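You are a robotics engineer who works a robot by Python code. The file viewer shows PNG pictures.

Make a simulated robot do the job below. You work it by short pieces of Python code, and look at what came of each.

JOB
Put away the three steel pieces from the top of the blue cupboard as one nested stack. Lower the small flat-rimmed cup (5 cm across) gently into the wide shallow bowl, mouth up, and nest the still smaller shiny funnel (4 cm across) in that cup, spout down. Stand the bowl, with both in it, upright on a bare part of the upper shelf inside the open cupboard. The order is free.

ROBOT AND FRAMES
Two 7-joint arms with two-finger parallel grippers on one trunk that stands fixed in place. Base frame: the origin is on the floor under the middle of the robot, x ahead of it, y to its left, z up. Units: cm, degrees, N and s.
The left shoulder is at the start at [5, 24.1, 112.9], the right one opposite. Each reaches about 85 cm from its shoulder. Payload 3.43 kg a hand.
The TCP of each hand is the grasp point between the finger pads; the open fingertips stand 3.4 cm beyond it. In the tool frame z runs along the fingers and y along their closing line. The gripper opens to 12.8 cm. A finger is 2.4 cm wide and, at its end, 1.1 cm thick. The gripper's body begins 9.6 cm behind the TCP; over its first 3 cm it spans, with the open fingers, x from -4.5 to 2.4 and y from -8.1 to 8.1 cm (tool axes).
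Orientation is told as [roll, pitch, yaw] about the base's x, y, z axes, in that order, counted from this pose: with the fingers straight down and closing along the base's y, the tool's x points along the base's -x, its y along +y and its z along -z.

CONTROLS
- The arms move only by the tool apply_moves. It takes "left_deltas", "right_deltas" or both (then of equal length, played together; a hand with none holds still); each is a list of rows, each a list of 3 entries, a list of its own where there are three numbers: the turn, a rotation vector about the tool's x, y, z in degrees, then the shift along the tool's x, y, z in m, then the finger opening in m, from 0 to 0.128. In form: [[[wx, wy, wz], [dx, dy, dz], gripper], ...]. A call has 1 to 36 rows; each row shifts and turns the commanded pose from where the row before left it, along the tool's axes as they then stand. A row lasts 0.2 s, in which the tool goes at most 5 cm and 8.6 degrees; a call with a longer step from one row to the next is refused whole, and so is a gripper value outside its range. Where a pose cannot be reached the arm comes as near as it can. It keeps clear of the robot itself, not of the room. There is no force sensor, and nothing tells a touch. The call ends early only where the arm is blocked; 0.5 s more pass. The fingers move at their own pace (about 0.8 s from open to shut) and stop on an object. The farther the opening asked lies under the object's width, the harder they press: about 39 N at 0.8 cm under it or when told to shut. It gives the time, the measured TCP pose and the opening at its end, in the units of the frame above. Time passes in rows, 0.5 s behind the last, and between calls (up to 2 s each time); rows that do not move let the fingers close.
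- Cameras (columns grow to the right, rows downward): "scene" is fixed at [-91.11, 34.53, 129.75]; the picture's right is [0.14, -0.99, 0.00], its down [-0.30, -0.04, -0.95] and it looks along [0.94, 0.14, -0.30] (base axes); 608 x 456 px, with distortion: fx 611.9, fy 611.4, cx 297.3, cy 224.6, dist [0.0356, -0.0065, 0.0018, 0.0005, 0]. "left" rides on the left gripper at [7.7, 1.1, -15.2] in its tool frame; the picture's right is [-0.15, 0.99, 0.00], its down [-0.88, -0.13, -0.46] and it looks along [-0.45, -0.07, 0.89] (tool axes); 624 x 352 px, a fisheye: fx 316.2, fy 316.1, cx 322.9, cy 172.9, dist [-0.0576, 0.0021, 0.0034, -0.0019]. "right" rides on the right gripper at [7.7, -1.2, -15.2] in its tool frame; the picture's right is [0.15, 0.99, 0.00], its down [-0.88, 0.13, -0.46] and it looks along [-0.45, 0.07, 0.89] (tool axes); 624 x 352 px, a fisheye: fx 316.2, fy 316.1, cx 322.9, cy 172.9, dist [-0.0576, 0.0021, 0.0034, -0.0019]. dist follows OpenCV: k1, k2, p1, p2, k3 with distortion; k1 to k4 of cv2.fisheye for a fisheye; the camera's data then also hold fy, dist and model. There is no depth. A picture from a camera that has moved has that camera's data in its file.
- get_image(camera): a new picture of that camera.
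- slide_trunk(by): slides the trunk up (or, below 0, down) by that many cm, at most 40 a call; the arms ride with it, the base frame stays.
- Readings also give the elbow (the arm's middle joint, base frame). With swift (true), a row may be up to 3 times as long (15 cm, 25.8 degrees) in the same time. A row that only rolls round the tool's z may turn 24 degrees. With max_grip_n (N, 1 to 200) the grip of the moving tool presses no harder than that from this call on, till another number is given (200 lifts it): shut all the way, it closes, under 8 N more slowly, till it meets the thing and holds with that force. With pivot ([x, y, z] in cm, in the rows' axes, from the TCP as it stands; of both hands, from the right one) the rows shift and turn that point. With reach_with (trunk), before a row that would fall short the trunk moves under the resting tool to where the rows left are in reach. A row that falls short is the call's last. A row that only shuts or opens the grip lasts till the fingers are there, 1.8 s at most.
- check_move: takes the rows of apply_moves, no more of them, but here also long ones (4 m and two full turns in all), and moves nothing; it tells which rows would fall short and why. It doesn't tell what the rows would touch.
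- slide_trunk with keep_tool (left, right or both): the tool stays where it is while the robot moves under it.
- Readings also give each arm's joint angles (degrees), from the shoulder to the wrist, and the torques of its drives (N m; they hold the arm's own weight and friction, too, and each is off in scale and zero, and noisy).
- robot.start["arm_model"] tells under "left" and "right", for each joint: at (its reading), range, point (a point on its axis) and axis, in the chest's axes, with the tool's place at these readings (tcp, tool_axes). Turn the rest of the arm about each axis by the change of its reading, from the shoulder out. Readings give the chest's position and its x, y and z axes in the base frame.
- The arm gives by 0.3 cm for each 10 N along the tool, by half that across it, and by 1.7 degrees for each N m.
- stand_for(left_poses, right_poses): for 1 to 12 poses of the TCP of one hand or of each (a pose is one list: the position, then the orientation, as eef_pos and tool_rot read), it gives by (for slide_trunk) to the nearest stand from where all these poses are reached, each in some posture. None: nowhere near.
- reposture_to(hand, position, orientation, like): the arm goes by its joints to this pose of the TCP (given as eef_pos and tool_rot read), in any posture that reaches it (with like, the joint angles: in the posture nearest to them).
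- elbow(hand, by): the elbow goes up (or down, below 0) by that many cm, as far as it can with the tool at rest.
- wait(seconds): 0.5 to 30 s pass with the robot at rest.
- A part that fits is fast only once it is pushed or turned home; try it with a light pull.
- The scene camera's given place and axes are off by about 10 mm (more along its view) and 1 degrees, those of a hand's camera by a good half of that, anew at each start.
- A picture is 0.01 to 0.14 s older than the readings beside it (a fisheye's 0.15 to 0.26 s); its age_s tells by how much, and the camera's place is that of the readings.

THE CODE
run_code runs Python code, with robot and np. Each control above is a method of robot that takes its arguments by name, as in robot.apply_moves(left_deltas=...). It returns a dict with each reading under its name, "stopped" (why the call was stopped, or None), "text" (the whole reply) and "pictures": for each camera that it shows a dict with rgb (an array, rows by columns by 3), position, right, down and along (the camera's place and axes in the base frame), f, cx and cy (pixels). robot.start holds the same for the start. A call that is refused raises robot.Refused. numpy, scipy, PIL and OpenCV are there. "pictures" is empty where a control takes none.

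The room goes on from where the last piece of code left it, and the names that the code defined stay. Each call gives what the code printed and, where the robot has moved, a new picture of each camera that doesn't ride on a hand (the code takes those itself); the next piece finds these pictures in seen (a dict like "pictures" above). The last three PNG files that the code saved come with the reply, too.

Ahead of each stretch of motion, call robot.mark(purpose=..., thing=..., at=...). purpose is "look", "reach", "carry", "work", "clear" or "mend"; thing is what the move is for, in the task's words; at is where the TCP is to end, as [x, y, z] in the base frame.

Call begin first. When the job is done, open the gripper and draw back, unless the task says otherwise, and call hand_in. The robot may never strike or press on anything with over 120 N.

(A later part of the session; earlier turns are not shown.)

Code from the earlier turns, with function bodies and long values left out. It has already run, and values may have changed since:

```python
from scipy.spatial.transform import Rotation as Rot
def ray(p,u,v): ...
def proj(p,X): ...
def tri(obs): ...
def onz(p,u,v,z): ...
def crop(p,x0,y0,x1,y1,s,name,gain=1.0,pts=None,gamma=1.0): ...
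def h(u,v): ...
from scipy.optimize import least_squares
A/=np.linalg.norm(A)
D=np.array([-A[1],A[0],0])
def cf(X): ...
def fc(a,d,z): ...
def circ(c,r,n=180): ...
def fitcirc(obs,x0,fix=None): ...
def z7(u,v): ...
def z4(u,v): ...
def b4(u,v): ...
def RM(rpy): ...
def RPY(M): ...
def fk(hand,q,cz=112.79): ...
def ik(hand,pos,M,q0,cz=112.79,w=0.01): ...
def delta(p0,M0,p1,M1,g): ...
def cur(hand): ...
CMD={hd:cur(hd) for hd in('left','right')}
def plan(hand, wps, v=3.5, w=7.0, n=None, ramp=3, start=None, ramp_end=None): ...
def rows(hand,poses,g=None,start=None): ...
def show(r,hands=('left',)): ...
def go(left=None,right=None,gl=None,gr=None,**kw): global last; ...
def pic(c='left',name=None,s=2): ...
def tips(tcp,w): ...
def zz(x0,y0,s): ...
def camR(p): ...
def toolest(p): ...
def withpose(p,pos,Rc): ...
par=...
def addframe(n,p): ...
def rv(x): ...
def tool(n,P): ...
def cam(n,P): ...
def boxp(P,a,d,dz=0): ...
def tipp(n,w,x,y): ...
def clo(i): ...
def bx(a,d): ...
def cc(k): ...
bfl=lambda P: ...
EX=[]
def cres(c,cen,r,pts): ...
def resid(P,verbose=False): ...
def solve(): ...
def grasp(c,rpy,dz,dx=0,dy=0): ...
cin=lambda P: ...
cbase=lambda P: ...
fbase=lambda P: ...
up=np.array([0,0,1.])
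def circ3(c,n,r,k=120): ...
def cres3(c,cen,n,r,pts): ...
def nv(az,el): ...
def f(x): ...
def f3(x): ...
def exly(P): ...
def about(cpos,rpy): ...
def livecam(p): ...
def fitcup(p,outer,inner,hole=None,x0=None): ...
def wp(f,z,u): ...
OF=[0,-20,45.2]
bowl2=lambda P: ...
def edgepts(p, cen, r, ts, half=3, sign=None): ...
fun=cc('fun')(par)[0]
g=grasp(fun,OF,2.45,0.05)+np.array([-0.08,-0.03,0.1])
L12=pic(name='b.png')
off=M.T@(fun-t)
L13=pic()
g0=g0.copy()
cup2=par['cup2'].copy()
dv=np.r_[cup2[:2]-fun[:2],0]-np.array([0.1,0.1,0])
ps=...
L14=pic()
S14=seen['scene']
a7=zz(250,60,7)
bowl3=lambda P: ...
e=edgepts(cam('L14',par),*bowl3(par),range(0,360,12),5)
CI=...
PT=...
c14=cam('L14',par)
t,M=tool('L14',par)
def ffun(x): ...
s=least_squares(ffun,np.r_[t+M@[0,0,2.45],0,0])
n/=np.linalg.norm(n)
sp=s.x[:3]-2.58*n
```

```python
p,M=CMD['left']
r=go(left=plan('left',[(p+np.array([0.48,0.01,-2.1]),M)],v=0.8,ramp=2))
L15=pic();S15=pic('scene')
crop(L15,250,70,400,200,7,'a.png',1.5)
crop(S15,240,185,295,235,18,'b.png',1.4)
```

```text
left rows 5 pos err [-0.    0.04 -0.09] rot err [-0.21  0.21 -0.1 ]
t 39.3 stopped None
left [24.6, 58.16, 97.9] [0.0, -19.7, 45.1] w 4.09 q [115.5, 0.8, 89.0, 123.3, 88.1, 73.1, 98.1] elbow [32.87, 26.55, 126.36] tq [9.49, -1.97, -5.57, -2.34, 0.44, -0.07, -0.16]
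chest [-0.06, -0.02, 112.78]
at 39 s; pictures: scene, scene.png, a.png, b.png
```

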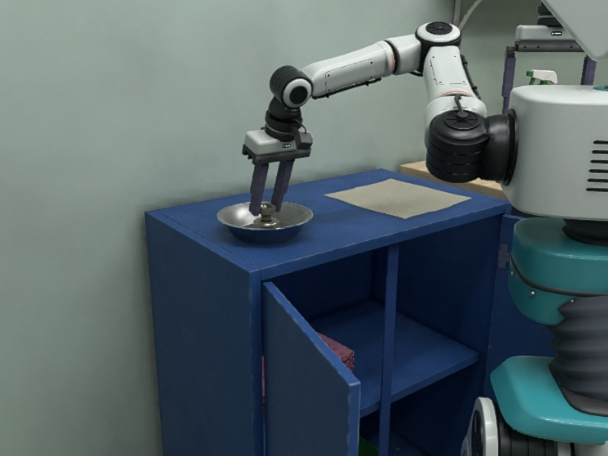

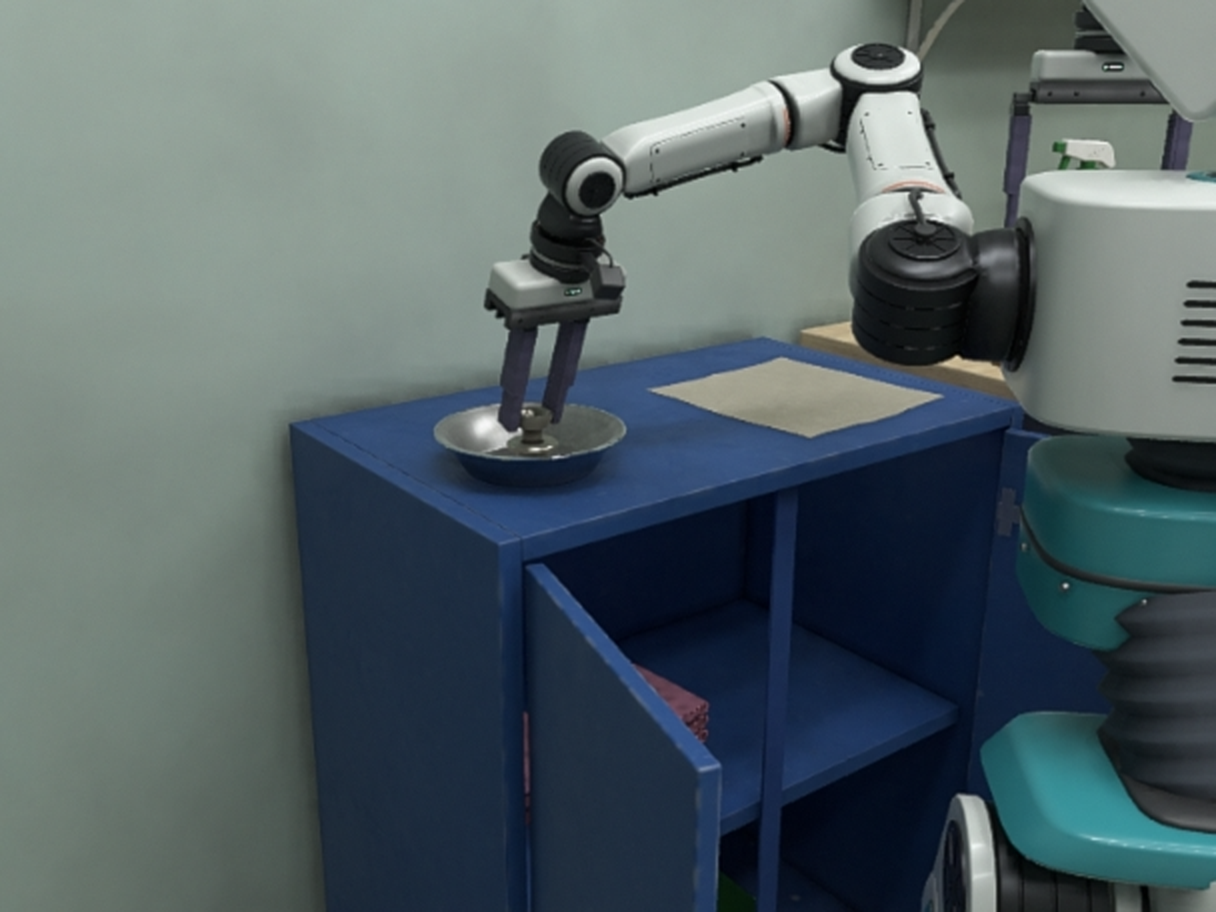

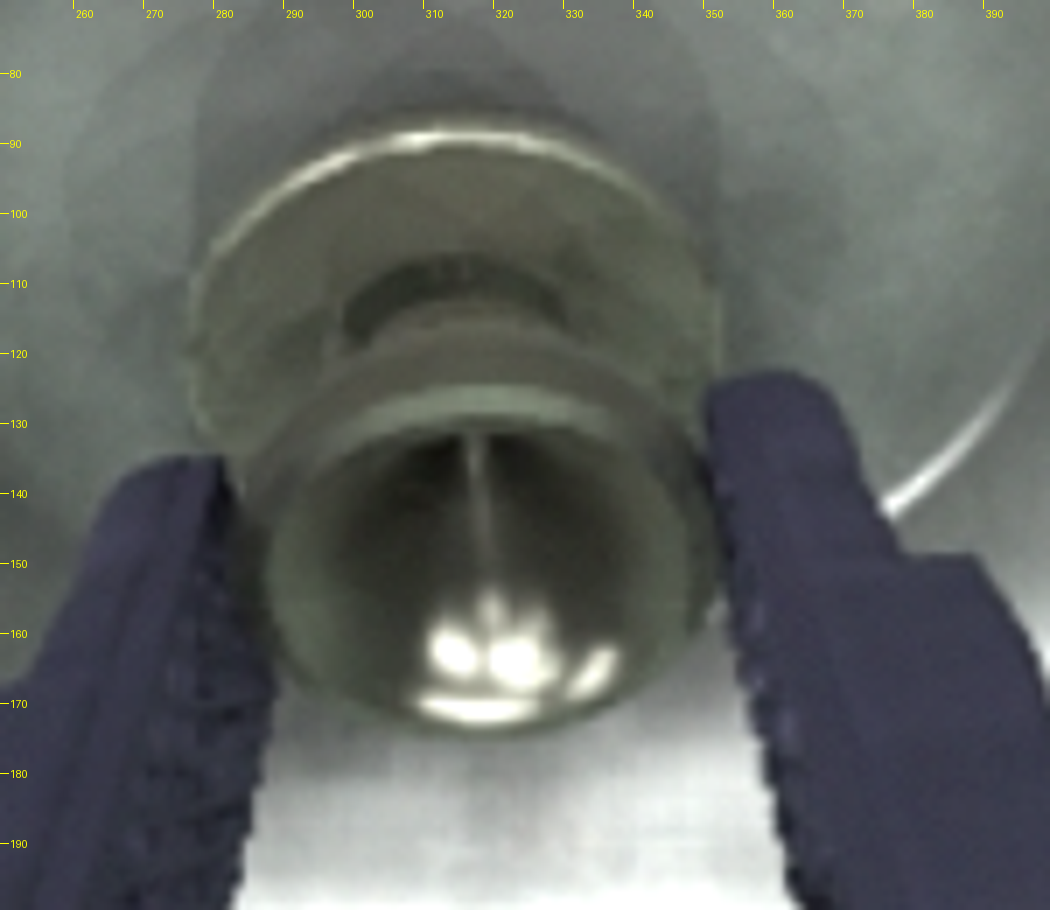

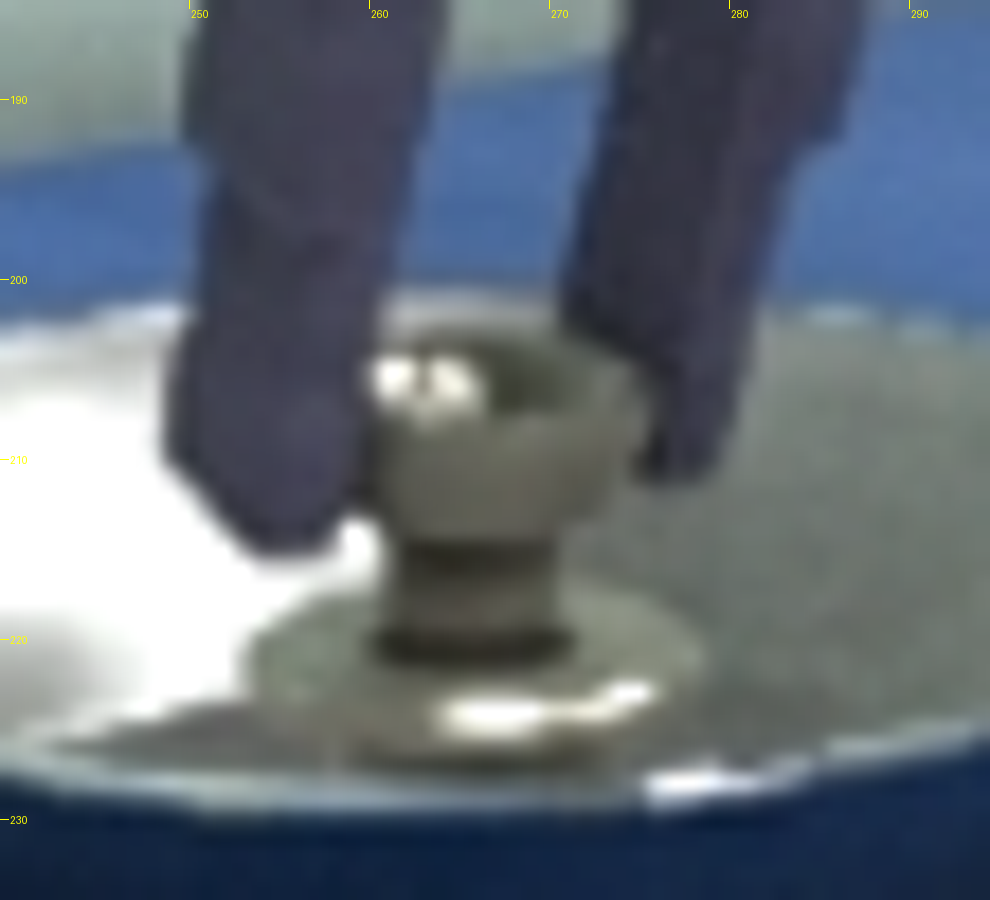

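```python
p,M=CMD['left']
r=go(left=plan('left',[(p+np.array([0.03,-0.02,-1.55]),M)],v=0.4,ramp=2))
L16=pic();S16=robot.get_image(camera='scene')['pictures']['scene']
crop(L16,250,70,400,200,7,'a.png',1.5)
crop(S16,240,185,295,235,18,'b.png',1.4)
```

```text
left rows 6 pos err [0.13 0.11 0.06] rot err [ 0.07  0.07 -0.07]
t 40.8 stopped None
left [24.76, 58.21, 96.5] [0.1, -20.0, 45.1] w 4.07 q [114.4, 1.3, 91.0, 124.2, 90.9, 71.9, 96.6] elbow [33.08, 26.76, 125.56] tq [8.79, -1.14, -4.68, -0.81, -0.13, -0.12, -0.15]
chest [-0.05, -0.04, 112.77]
at 41 s; pictures: scene, left.png, a.png, b.png
```

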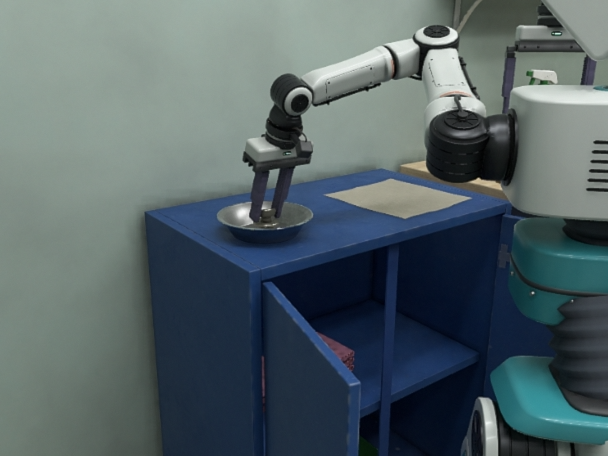

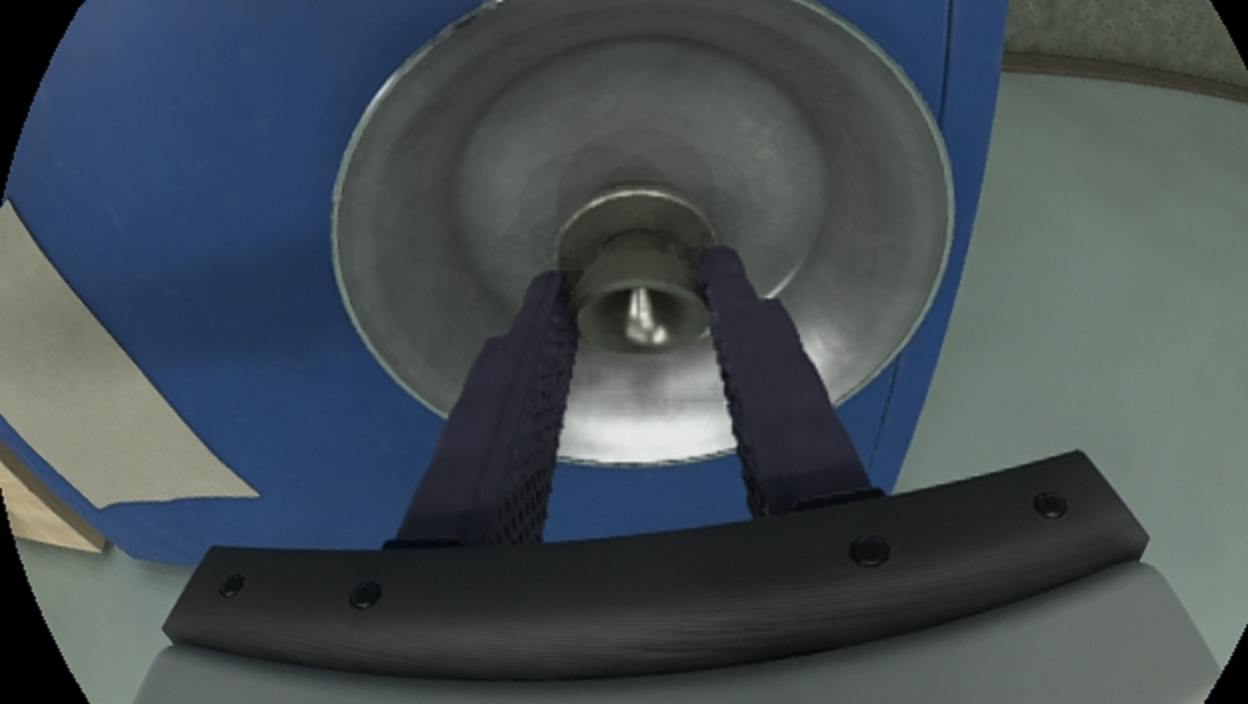

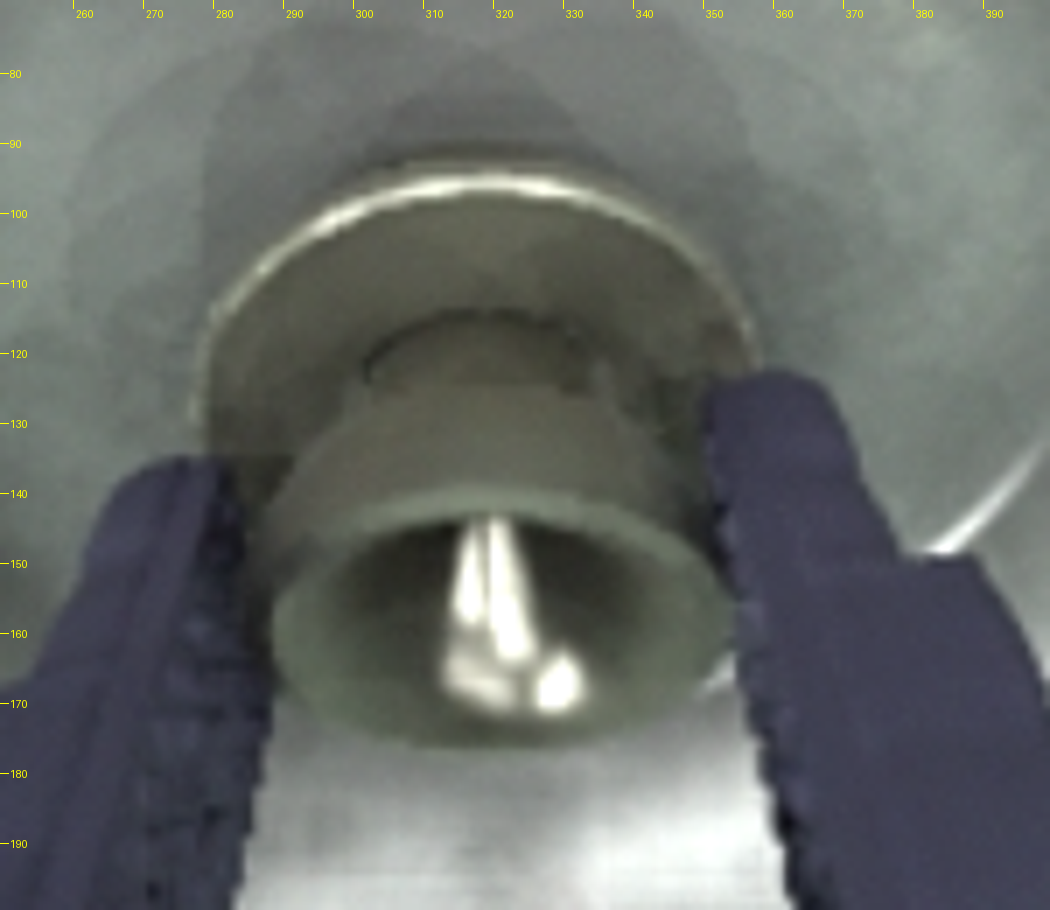

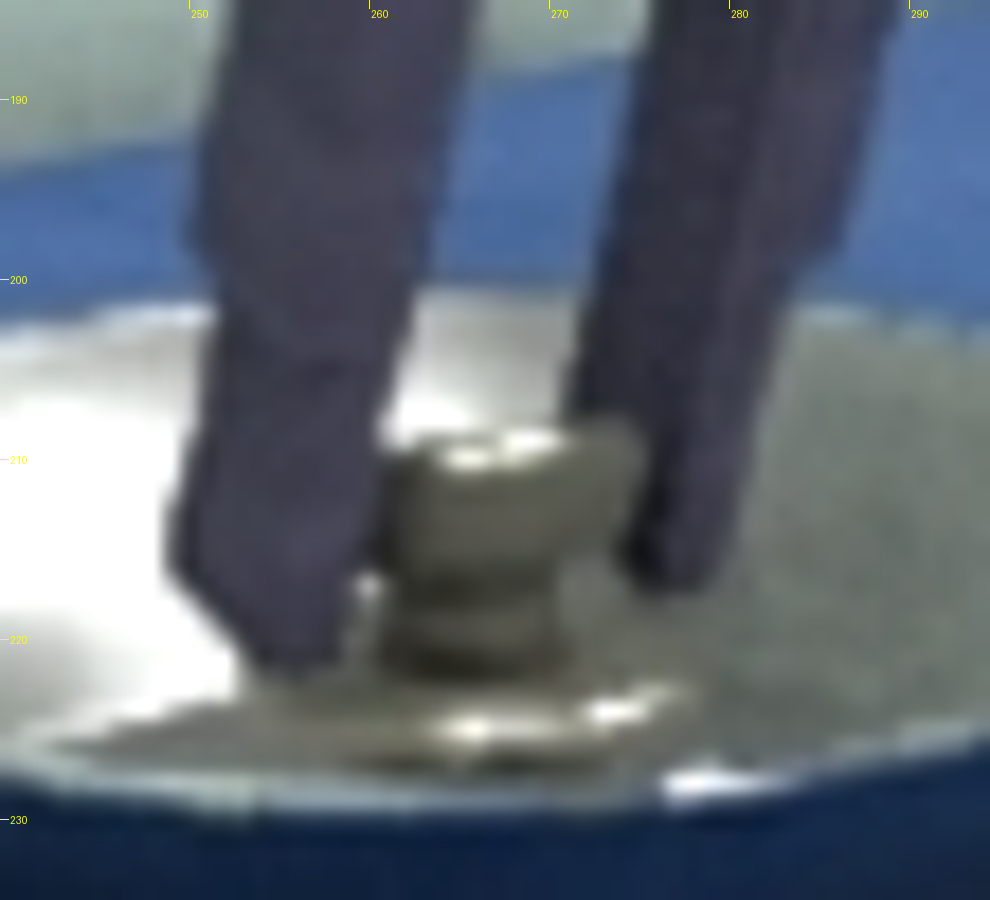

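```python
addframe('L15',L15);addframe('L16',L16)
a7=zz(250,70,7);s18=zz(240,185,18)
cS=cam('S',par)
def fitboth(n,rim,flange,bore=None,zin=2.4):
    c=cam(n,par);t,M=tool(n,par)
    def ff(x):
        nn=np.array([x[3],x[4],1]);nn/=np.linalg.norm(nn)
        return np.r_[cres3(c,x[:3],nn,2.10,rim),((M.T@(x[:3]-t))[2]-zin)/0.3,(M.T@(x[:3]-t))[1]/0.05]
    s=least_squares(ff,np.r_[t+M@[0,0,zin],0.05,0.05]);nn=np.r_[s.x[3:],1];nn/=np.linalg.norm(nn)
    print(n,'rim',s.x[:3],'n',nn,'tilt',np.degrees(np.arccos(nn[2])),'in tool',M.T@(s.x[:3]-t),'spout',s.x[:3]-2.58*nn,np.round(s.fun,1))
    def fc_(x): return np.r_[cres(c,x[:3],2.61,np.array(flange)),cres(c,x[:3],1.27,np.array(bore)) if bore else [],(x[2]-92.45)/0.05]
    s2=least_squares(fc_,par['cup3']);print('cup',s2.x,np.round(s2.fun,1))
    return s.x[:3],nn,s2.x
f15=fitboth('L15',[a7(240,560),a7(722,545),a7(480,382),a7(480,741),a7(320,686),a7(650,675),a7(320,435),a7(640,422)],[a7(187,350),a7(724,330),a7(455,130),a7(250,205),a7(660,200)],[a7(452,253),a7(345,310),a7(560,297)],2.45)
f16=fitboth('L16',[a7(270,625),a7(745,615),a7(500,483),a7(505,751),a7(350,515),a7(660,520),a7(350,718),a7(660,713)],[a7(193,400),a7(760,365),a7(480,175),a7(270,255),a7(690,250)],[a7(480,310),a7(363,370),a7(580,335)],2.0)
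def model(c,nn): return np.vstack([circ3(c,nn,2.1,40),circ3(c-1.33*nn,nn,1.65,30),circ3(c-2.58*nn,nn,1.05,30)])
for nm,f_,Sx in(('a.png',f15,S15),('b.png',f16,S16)):
    crop(Sx,240,190,295,235,18,nm,1.5,pts=proj(cS,np.vstack([model(f_[0],f_[1]),circ(f_[2],2.61,40)])))
crop(L16,250,70,400,200,7,'c.png',1.7,pts=proj(cam('L16',par),np.vstack([model(f16[0],f16[1]),circ(f16[2],1.27,30)])))
```

```text
L15 rim [25.24 58.79 95.39] n [0.02 0.01 1.  ] tilt 1.3887244780699972 in tool [0.02 0.01 2.66] spout [25.18 58.78 92.81] [-0.1 -0.2  0.1  1.  -0.9 -0.6 -0.3 -0.   0.7  0.2]
cup [25.25 58.66 92.45] [-0.4 -0.1  0.1  0.6  0.2  0.  -0.6 -0.5 -0. ]
L16 rim [25.58 59.21 94.28] n [0.22 0.08 0.97] tilt 13.635596354748397 in tool [-0.46  0.09  2.48] spout [25.02 58.99 91.77] [-1.7  0.4  0.3  0.4 -0.4 -0.  -0.1 -0.5  1.6  1.7]
cup [24.97 58.66 92.45] [-0.2 -0.6  0.7  0.2 -0.5 -0.1 -0.8  0.4 -0.1]
at 41 s; pictures: a.png, b.png, c.png
```

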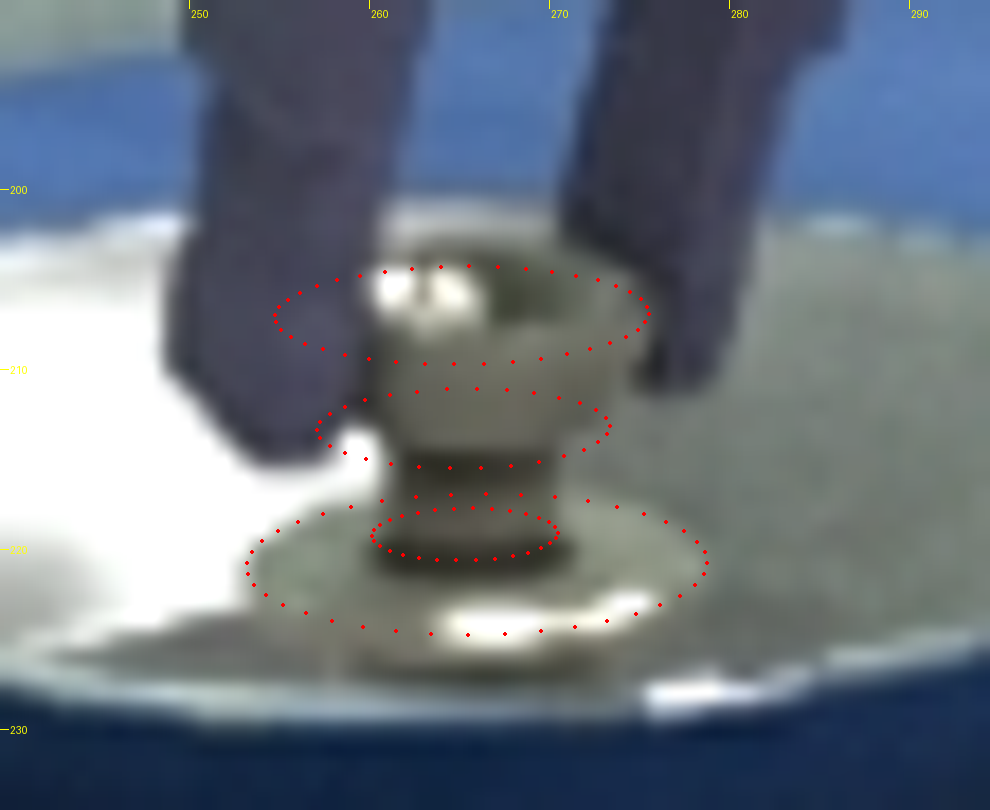

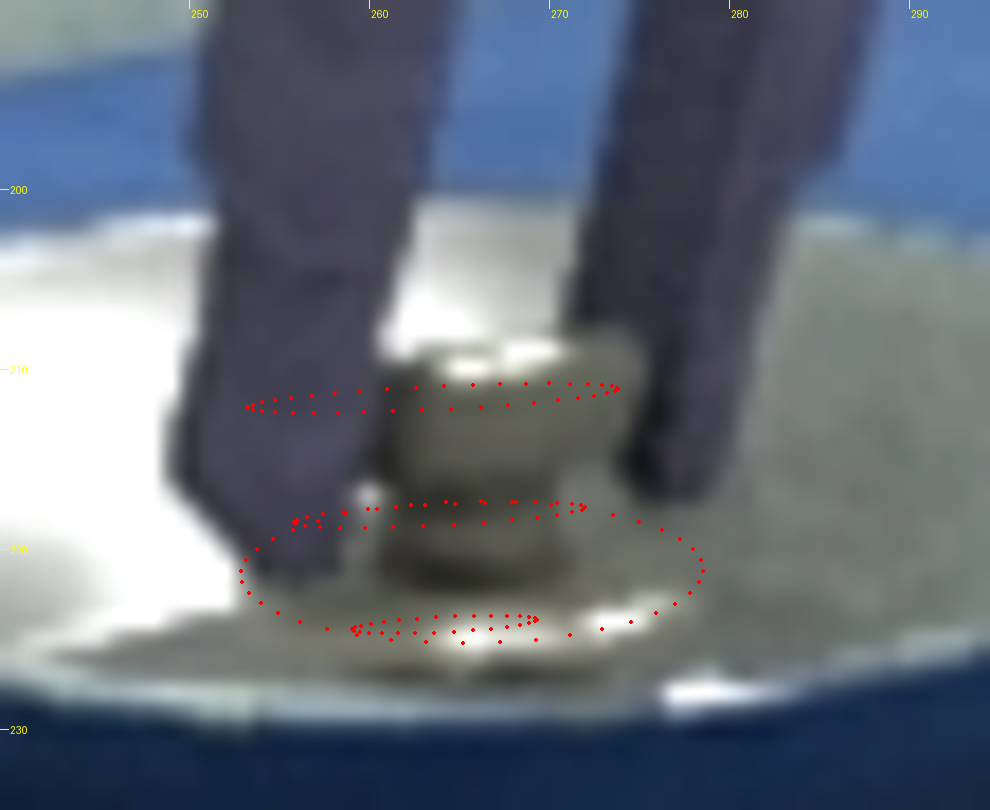

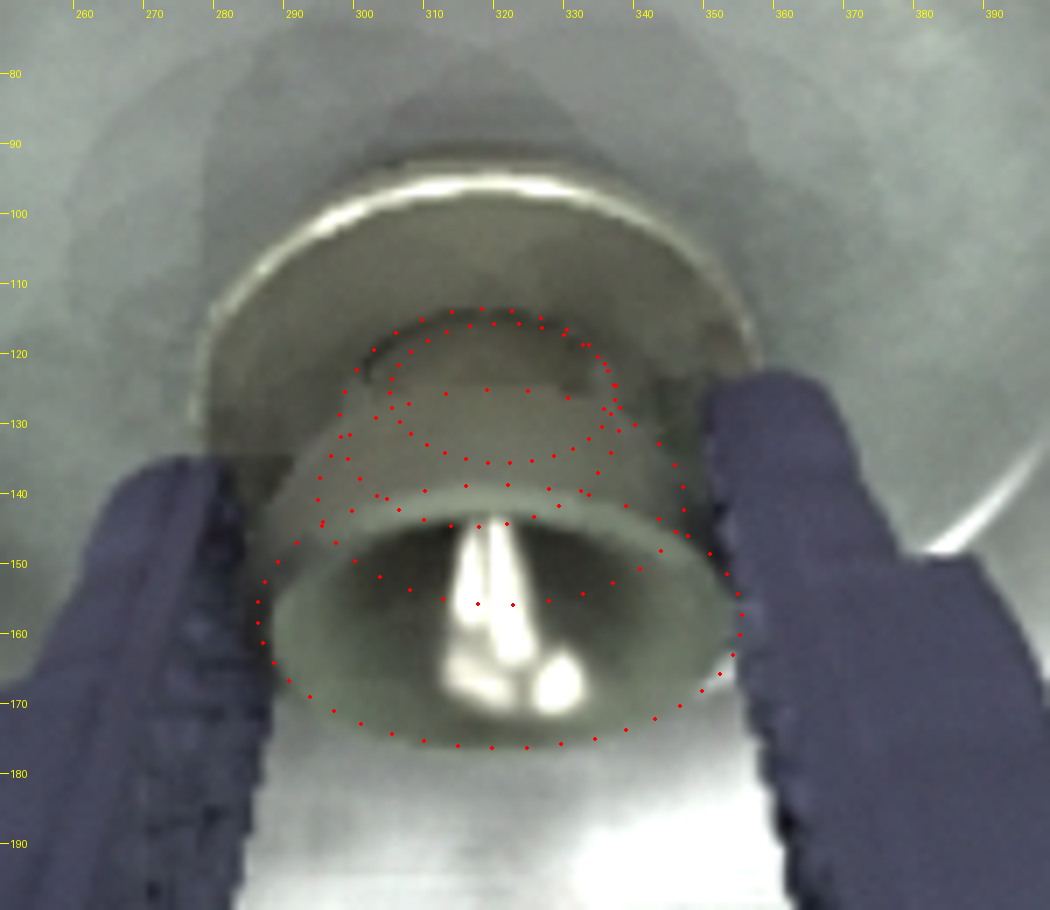

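```python
p,M=CMD['left']
robot.mark(purpose='mend',thing='shiny funnel',at=[float(x) for x in p])
r=go(left=plan('left',[(p+np.array([0,0,0.85]),M)],v=0.35,ramp=2))
L17=pic();S17=robot.get_image(camera='scene')['pictures']['scene']
crop(L17,250,70,400,200,7,'a.png',1.5)
crop(S17,240,185,295,235,18,'b.png',1.4)
```

```text
left rows 5 pos err [-0.   -0.05 -0.05] rot err [-0.14  0.   -0.13]
t 42.0 stopped None
left [24.63, 58.05, 97.24] [-0.1, -19.9, 45.1] w 4.06 q [114.9, 0.9, 90.0, 123.9, 89.5, 72.6, 97.4] elbow [33.12, 26.61, 125.78] tq [10.21, -2.72, -5.86, -1.66, 0.41, 0.04, -0.2]
chest [-0.06, -0.03, 112.78]
at 42 s; pictures: scene, left.png, a.png, b.png
```

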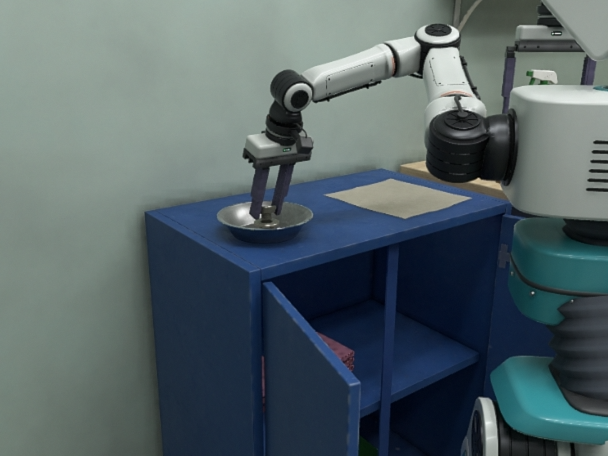

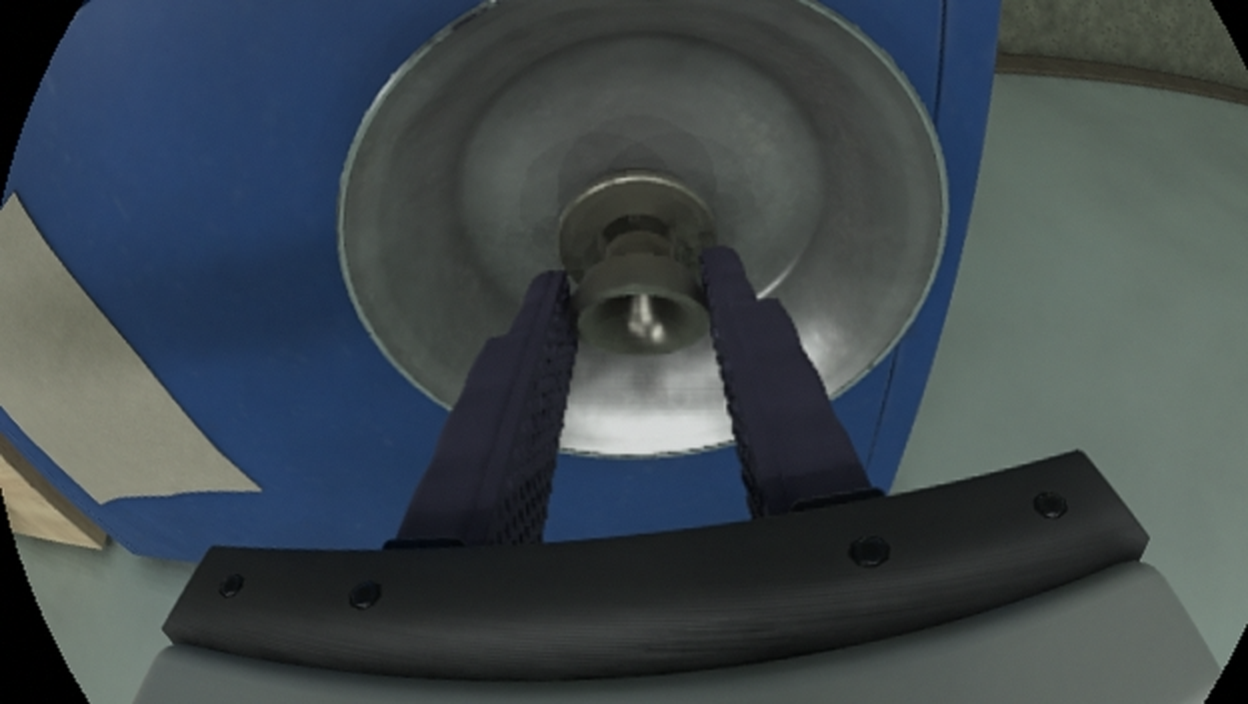

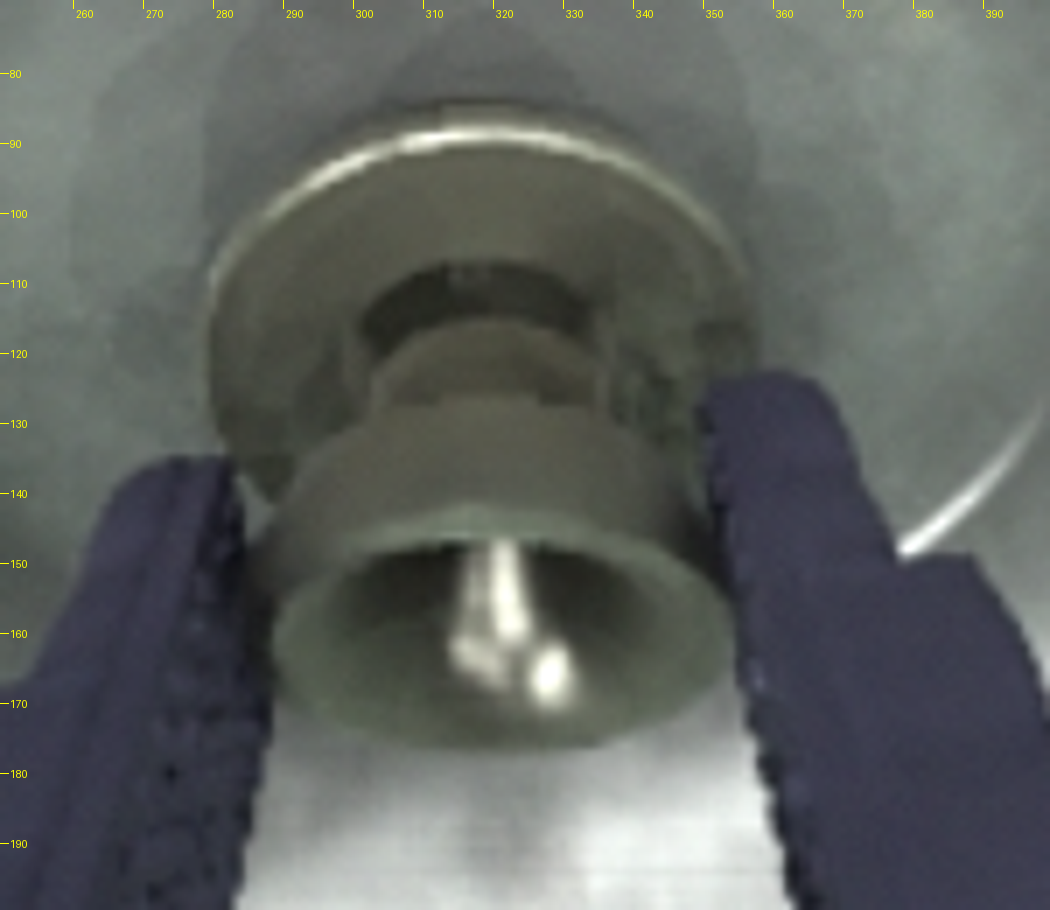

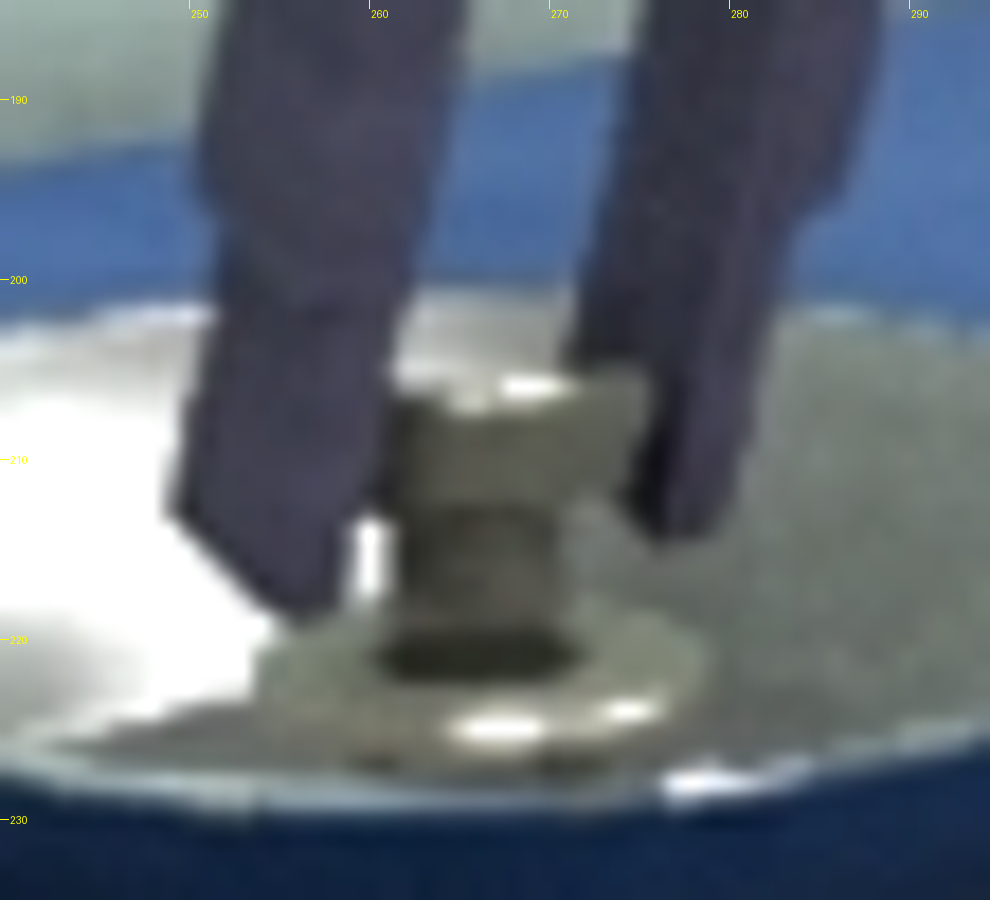

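```python
def avgpic(c,n=6):
    ps=[robot.get_image(camera=c)['pictures'][c] for i in range(n)]
    p=dict(ps[0]);p['rgb']=np.mean([q['rgb'].astype(float) for q in ps],0)
    if c!='scene':p['tcp']=cur(c)
    return p
def crop2(p,x0,y0,x1,y1,s,name,lo,hi,pts=None):
    q=dict(p);q['rgb']=np.clip((p['rgb'].astype(float)-lo)/(hi-lo),0,1)*255;crop(q,x0,y0,x1,y1,s,name,pts=pts)
L17=avgpic('left');S17=avgpic('scene')
crop2(L17,270,80,370,185,10,'a.png',15,100)
crop2(S17,245,198,285,232,25,'b.png',15,140)
```

```text
at 42 s; pictures: a.png, b.png
```

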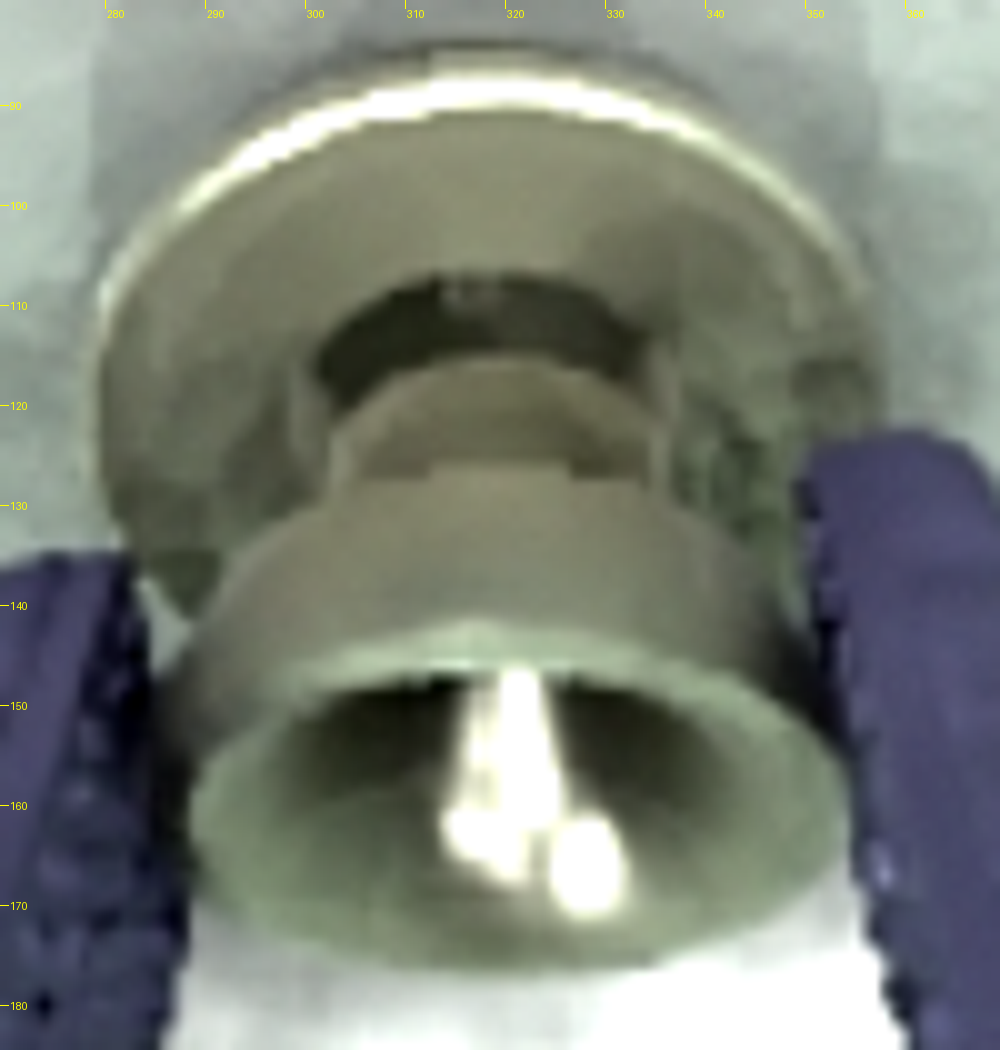

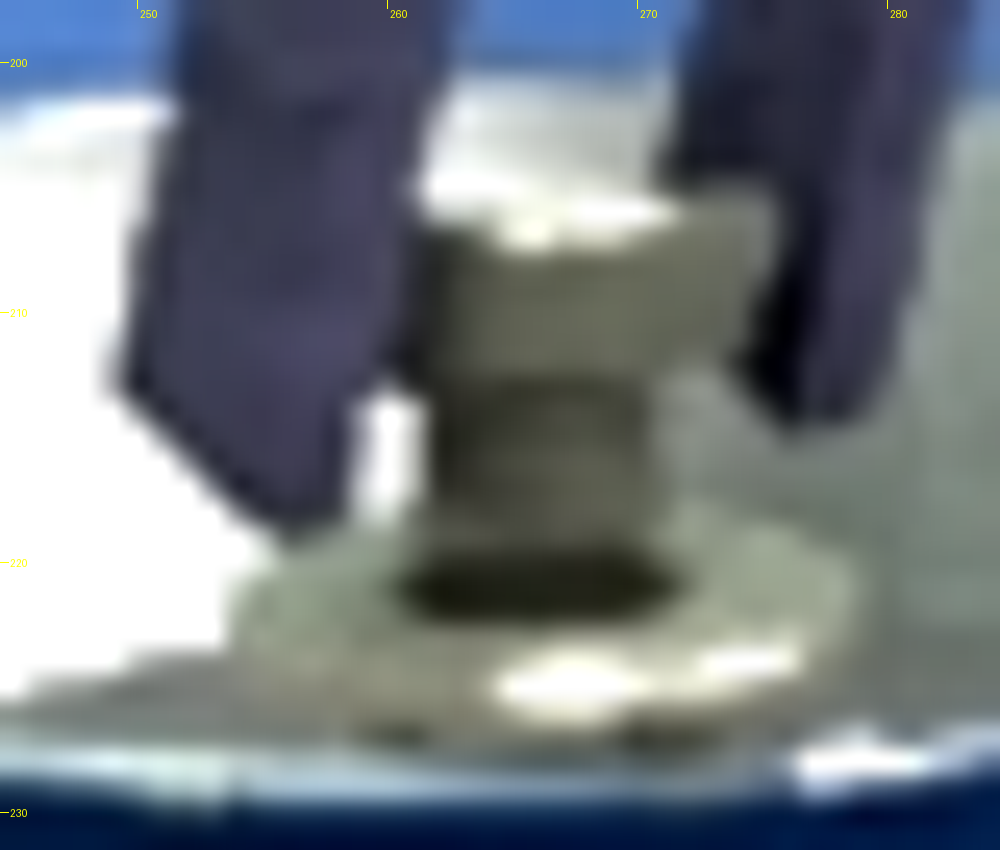

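```python
addframe('L17',L17)
a10=zz(270,80,10);s25=zz(245,198,25)
def nrm(v): v=np.array(v,float);return v/np.linalg.norm(v)
def sil(c,cen,n,r):
    q=proj(c,circ3(cen,n,r,120));return q[:,0].min(),q[:,0].max(),q[:,1].min(),q[:,1].max(),q[:,1].mean()
c17=cam('L17',par);t17,M17=tool('L17',par)
def fj(x):
    c=x[:3];n=nrm([x[3],x[4],1]);cu=x[5:8];du,dv=x[8:10];Rt,H,rs,hs,rp=x[10:15]
    o=[cres3(c17,c,n,Rt,[a10(188,815),a10(853,815),a10(500,620),a10(515,975),a10(280,683),a10(760,700),a10(270,915),a10(770,920)])/.5,
       cres3(c17,c-H*n,n,rp,[a10(497,353),a10(400,375),a10(595,380),a10(345,420),a10(648,425)])/.4,
       cres3(c17,c-hs*n,n,rs,[a10(500,466),a10(320,503),a10(680,505),a10(400,478),a10(600,476)])/.7,
       cres(c17,cu,1.28,np.array([a10(490,270),a10(400,283),a10(580,285),a10(320,335),a10(645,325)]))/.4,
       cres(c17,cu,2.61,np.array([a10(93,400),a10(888,385),a10(490,80),a10(215,175),a10(770,178)]))/.6]
    a=sil(cS,c-H*n,n,rp);b=sil(cS,cu,up,1.28);f=sil(cS,cu,up,2.61);s=sil(cS,c-hs*n,n,rs);rr=sil(cS,c,n,2.1)
    o+=[[((a[0]+a[1])/2+du-s25(538,0)[0])/.25,(a[3]+dv-s25(0,548)[1])/.35,((b[0]+b[1])/2+du-s25(541,0)[0])/.25,(b[3]+dv-s25(0,628)[1])/.35,
        ((f[0]+f[1])/2+du-s25(543,0)[0])/.25,(s[3]+dv-s25(0,380)[1])/.4,(s[1]+du-s25(735,0)[0])/.6,(rr[4]+dv-s25(0,222)[1])/.6,(rr[1]+du-s25(790,0)[0])/.6,
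        du/.5,dv/.5,(Rt-2.03)/.05,(H-2.58)/.06,(rs-1.65)/.08,(hs-1.3)/.1,(rp-1.07)/.04,(cu[2]-92.45)/.1,(M17.T@(c-t17))[1]/.08]]
    return np.concatenate(o)
s=least_squares(fj,[25.3,58.9,95.4,.25,.1,24.9,58.6,92.45,0,0,2.03,2.58,1.65,1.3,1.07]);x=s.x;print(x,np.round(s.fun,1))
cov=np.linalg.inv(s.jac.T@s.jac);print(np.sqrt(np.diag(cov)))
nF=nrm([x[3],x[4],1]);rimF=x[:3];spF=rimF-x[11]*nF;cupF=x[5:8];xj=x.copy()
print('tilt',np.degrees(np.arccos(nF[2])),'nA,nD',nF@A,nF@D,'rim in tool',M17.T@(rimF-t17),'spout-cup',(spF-cupF)@A,(spF-cupF)@D,(spF-cupF)[2])
```

```text
[25.18 58.82 95.53  0.22  0.12 24.75 58.51 92.47 -0.01 -0.53  1.95  2.64
  1.7   1.29  1.04] [-2.3  2.6  1.8 -0.3 -0.6 -2.5 -2.2  2.2  1.1  1.2 -1.4  1.2 -2.3  0.1
  0.8 -0.7  0.3 -0.1 -0.9  0.3 -0.5  1.2  0.2 -1.8  0.2  1.   0.2 -0.7
  0.3 -0.2  0.3  0.7 -0.   0.8 -0.1 -0.9 -1.3 -0.  -1.1 -1.7  1.   0.6
 -0.1 -0.7  0.2  1.1]
[0.06 0.05 0.08 0.01 0.01 0.04 0.03 0.07 0.18 0.31 0.02 0.03 0.06 0.05
 0.03]
tilt 14.290407232723679 nA,nD 0.07009509974675375 0.23667502767915718 rim in tool [-0.29  0.09  1.83] spout-cup -0.09479395652735646 -0.10209726389501197 0.503476035495666
at 42 s; pictures: none, as the robot has not moved
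```

```python
p,M=CMD['left'];p=p.copy()
spC=p+(spF-t17)          # spout centre in commanded coordinates
cuC=cupF+(p-t17)
spT=M.T@(spC-p)
def kp(dD,dz,ang):
    Mk=M@Rot.from_rotvec(np.radians([0,-ang,0])).as_matrix()
    s=cuC+dD*D+dz*up
    return (s-Mk@spT,Mk)
k=kp(0,0,13.5);print(RPY(k[1]),k[1]@(M.T@nF))
ps=[kp(-0.12,0.36,0),kp(-0.12,0.16,0.3),kp(-0.04,0.04,1.2),kp(0.08,-0.01,3),kp(0.13,-0.07,5.8),kp(0.13,-0.14,8.8),kp(0.12,-0.21,11.4),kp(0.1,-0.27,12.9),kp(0.08,-0.32,13.5)]
print([round(float((a+b@np.array([1.2,0,3.4]))[2]-cuC[2]),2) for a,b in ps])
print(robot.check_move(left_deltas=rows('left',ps))['text'])
robot.mark(purpose='mend',thing='shiny funnel',at=[float(v) for v in ps[-1][0]])
r=go(left=ps)
L18=avgpic('left',3);S18=avgpic('scene',3)
crop2(L18,270,80,370,185,10,'a.png',15,120)
crop2(S18,245,198,285,232,25,'b.png',15,150)
```

```text
[ -0.  -33.5  45.2] [ 0.05 -0.05  1.  ]
[0.93, 0.73, 0.61, 0.55, 0.48, 0.39, 0.31, 0.24, 0.18]
every row is in reach
left rows 9 pos err [-0.09  0.11 -0.19] rot err [-0.02  0.26  0.11]
t 44.0 stopped None
left [24.06, 57.59, 96.1] [0.2, -33.3, 45.2] w 4.06 q [116.5, 0.6, 94.3, 136.6, 109.8, 70.5, 79.1] elbow [32.73, 26.49, 126.46] tq [8.75, -2.73, -5.2, -1.69, 0.71, 0.14, -0.13]
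chest [-0.09, 0.04, 112.98]
at 44 s; pictures: scene, a.png, b.png
```

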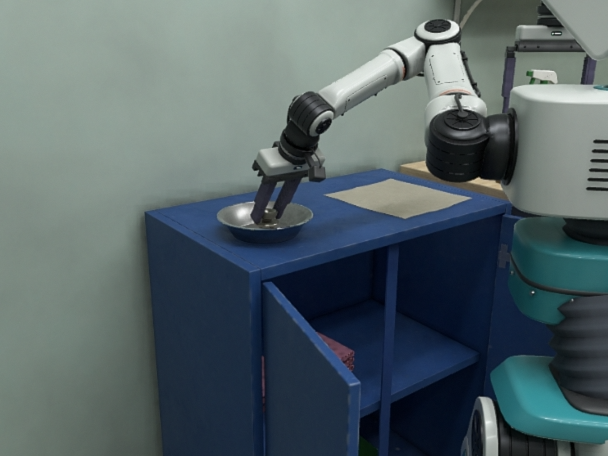

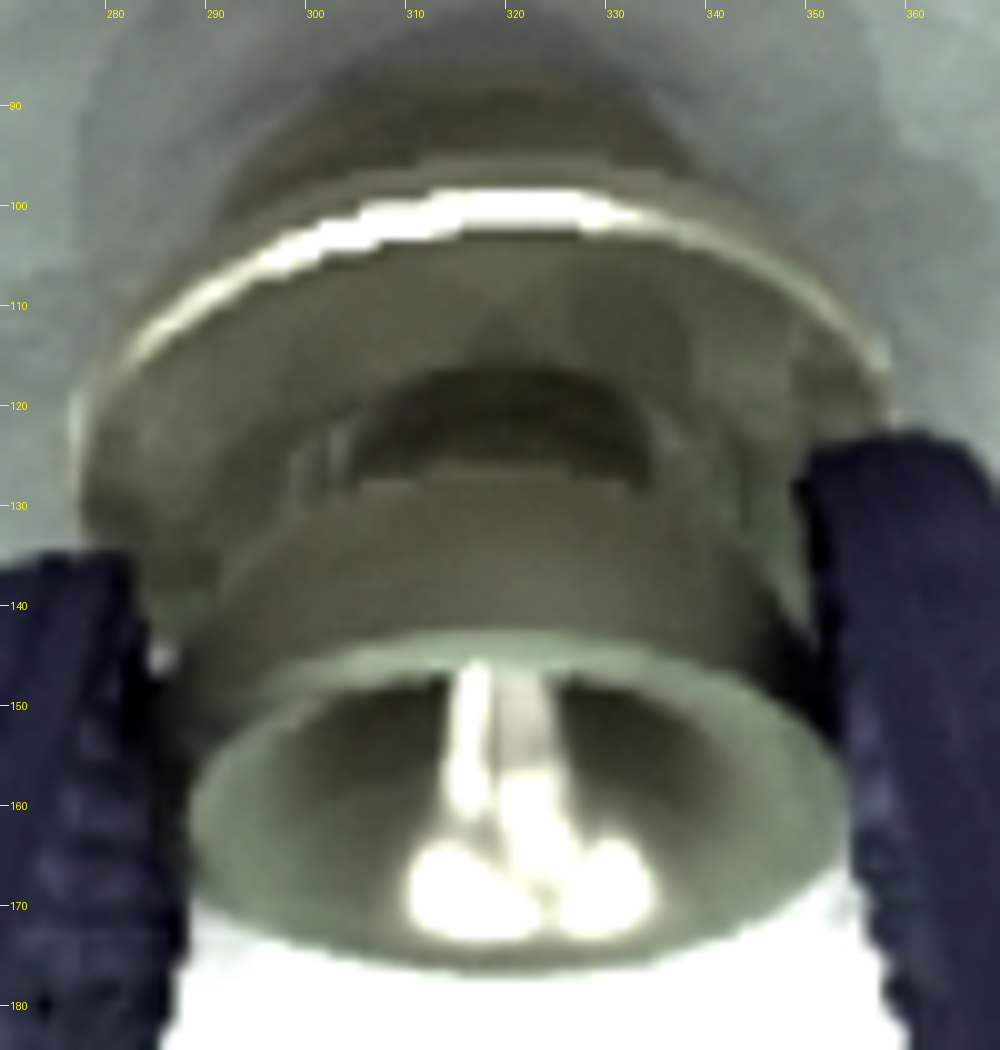

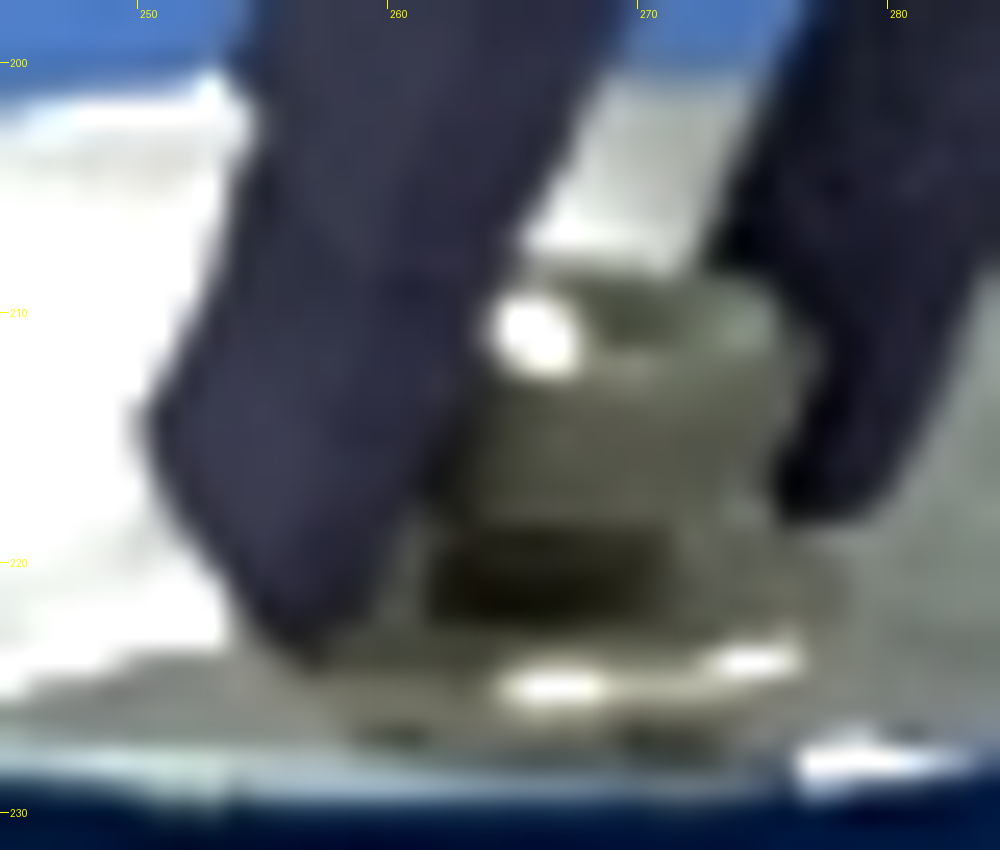

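```python
robot.mark(purpose='clear',thing='shiny funnel',at=[float(v) for v in CMD['left'][0]])
r=go(left=[CMD['left']],gl=0.06)
L19=avgpic('left',3);S19=avgpic('scene',3)
crop2(L19,260,75,380,185,9,'a.png',15,140)
crop2(S19,245,198,285,232,25,'b.png',15,150)
```

```text
left rows 1 pos err [ 0.11 -0.02 -0.18] rot err [-0.01  0.13 -0.04]
t 44.6 stopped None
left [24.26, 57.46, 96.11] [0.1, -33.4, 45.1] w 5.99 q [116.4, 0.5, 94.4, 136.5, 109.8, 70.4, 79.2] elbow [32.73, 26.49, 126.46] tq [8.86, -1.6, -5.14, -1.45, 0.56, 0.26, -0.19]
chest [-0.08, 0.04, 112.98]
at 45 s; pictures: scene, a.png, b.png
```

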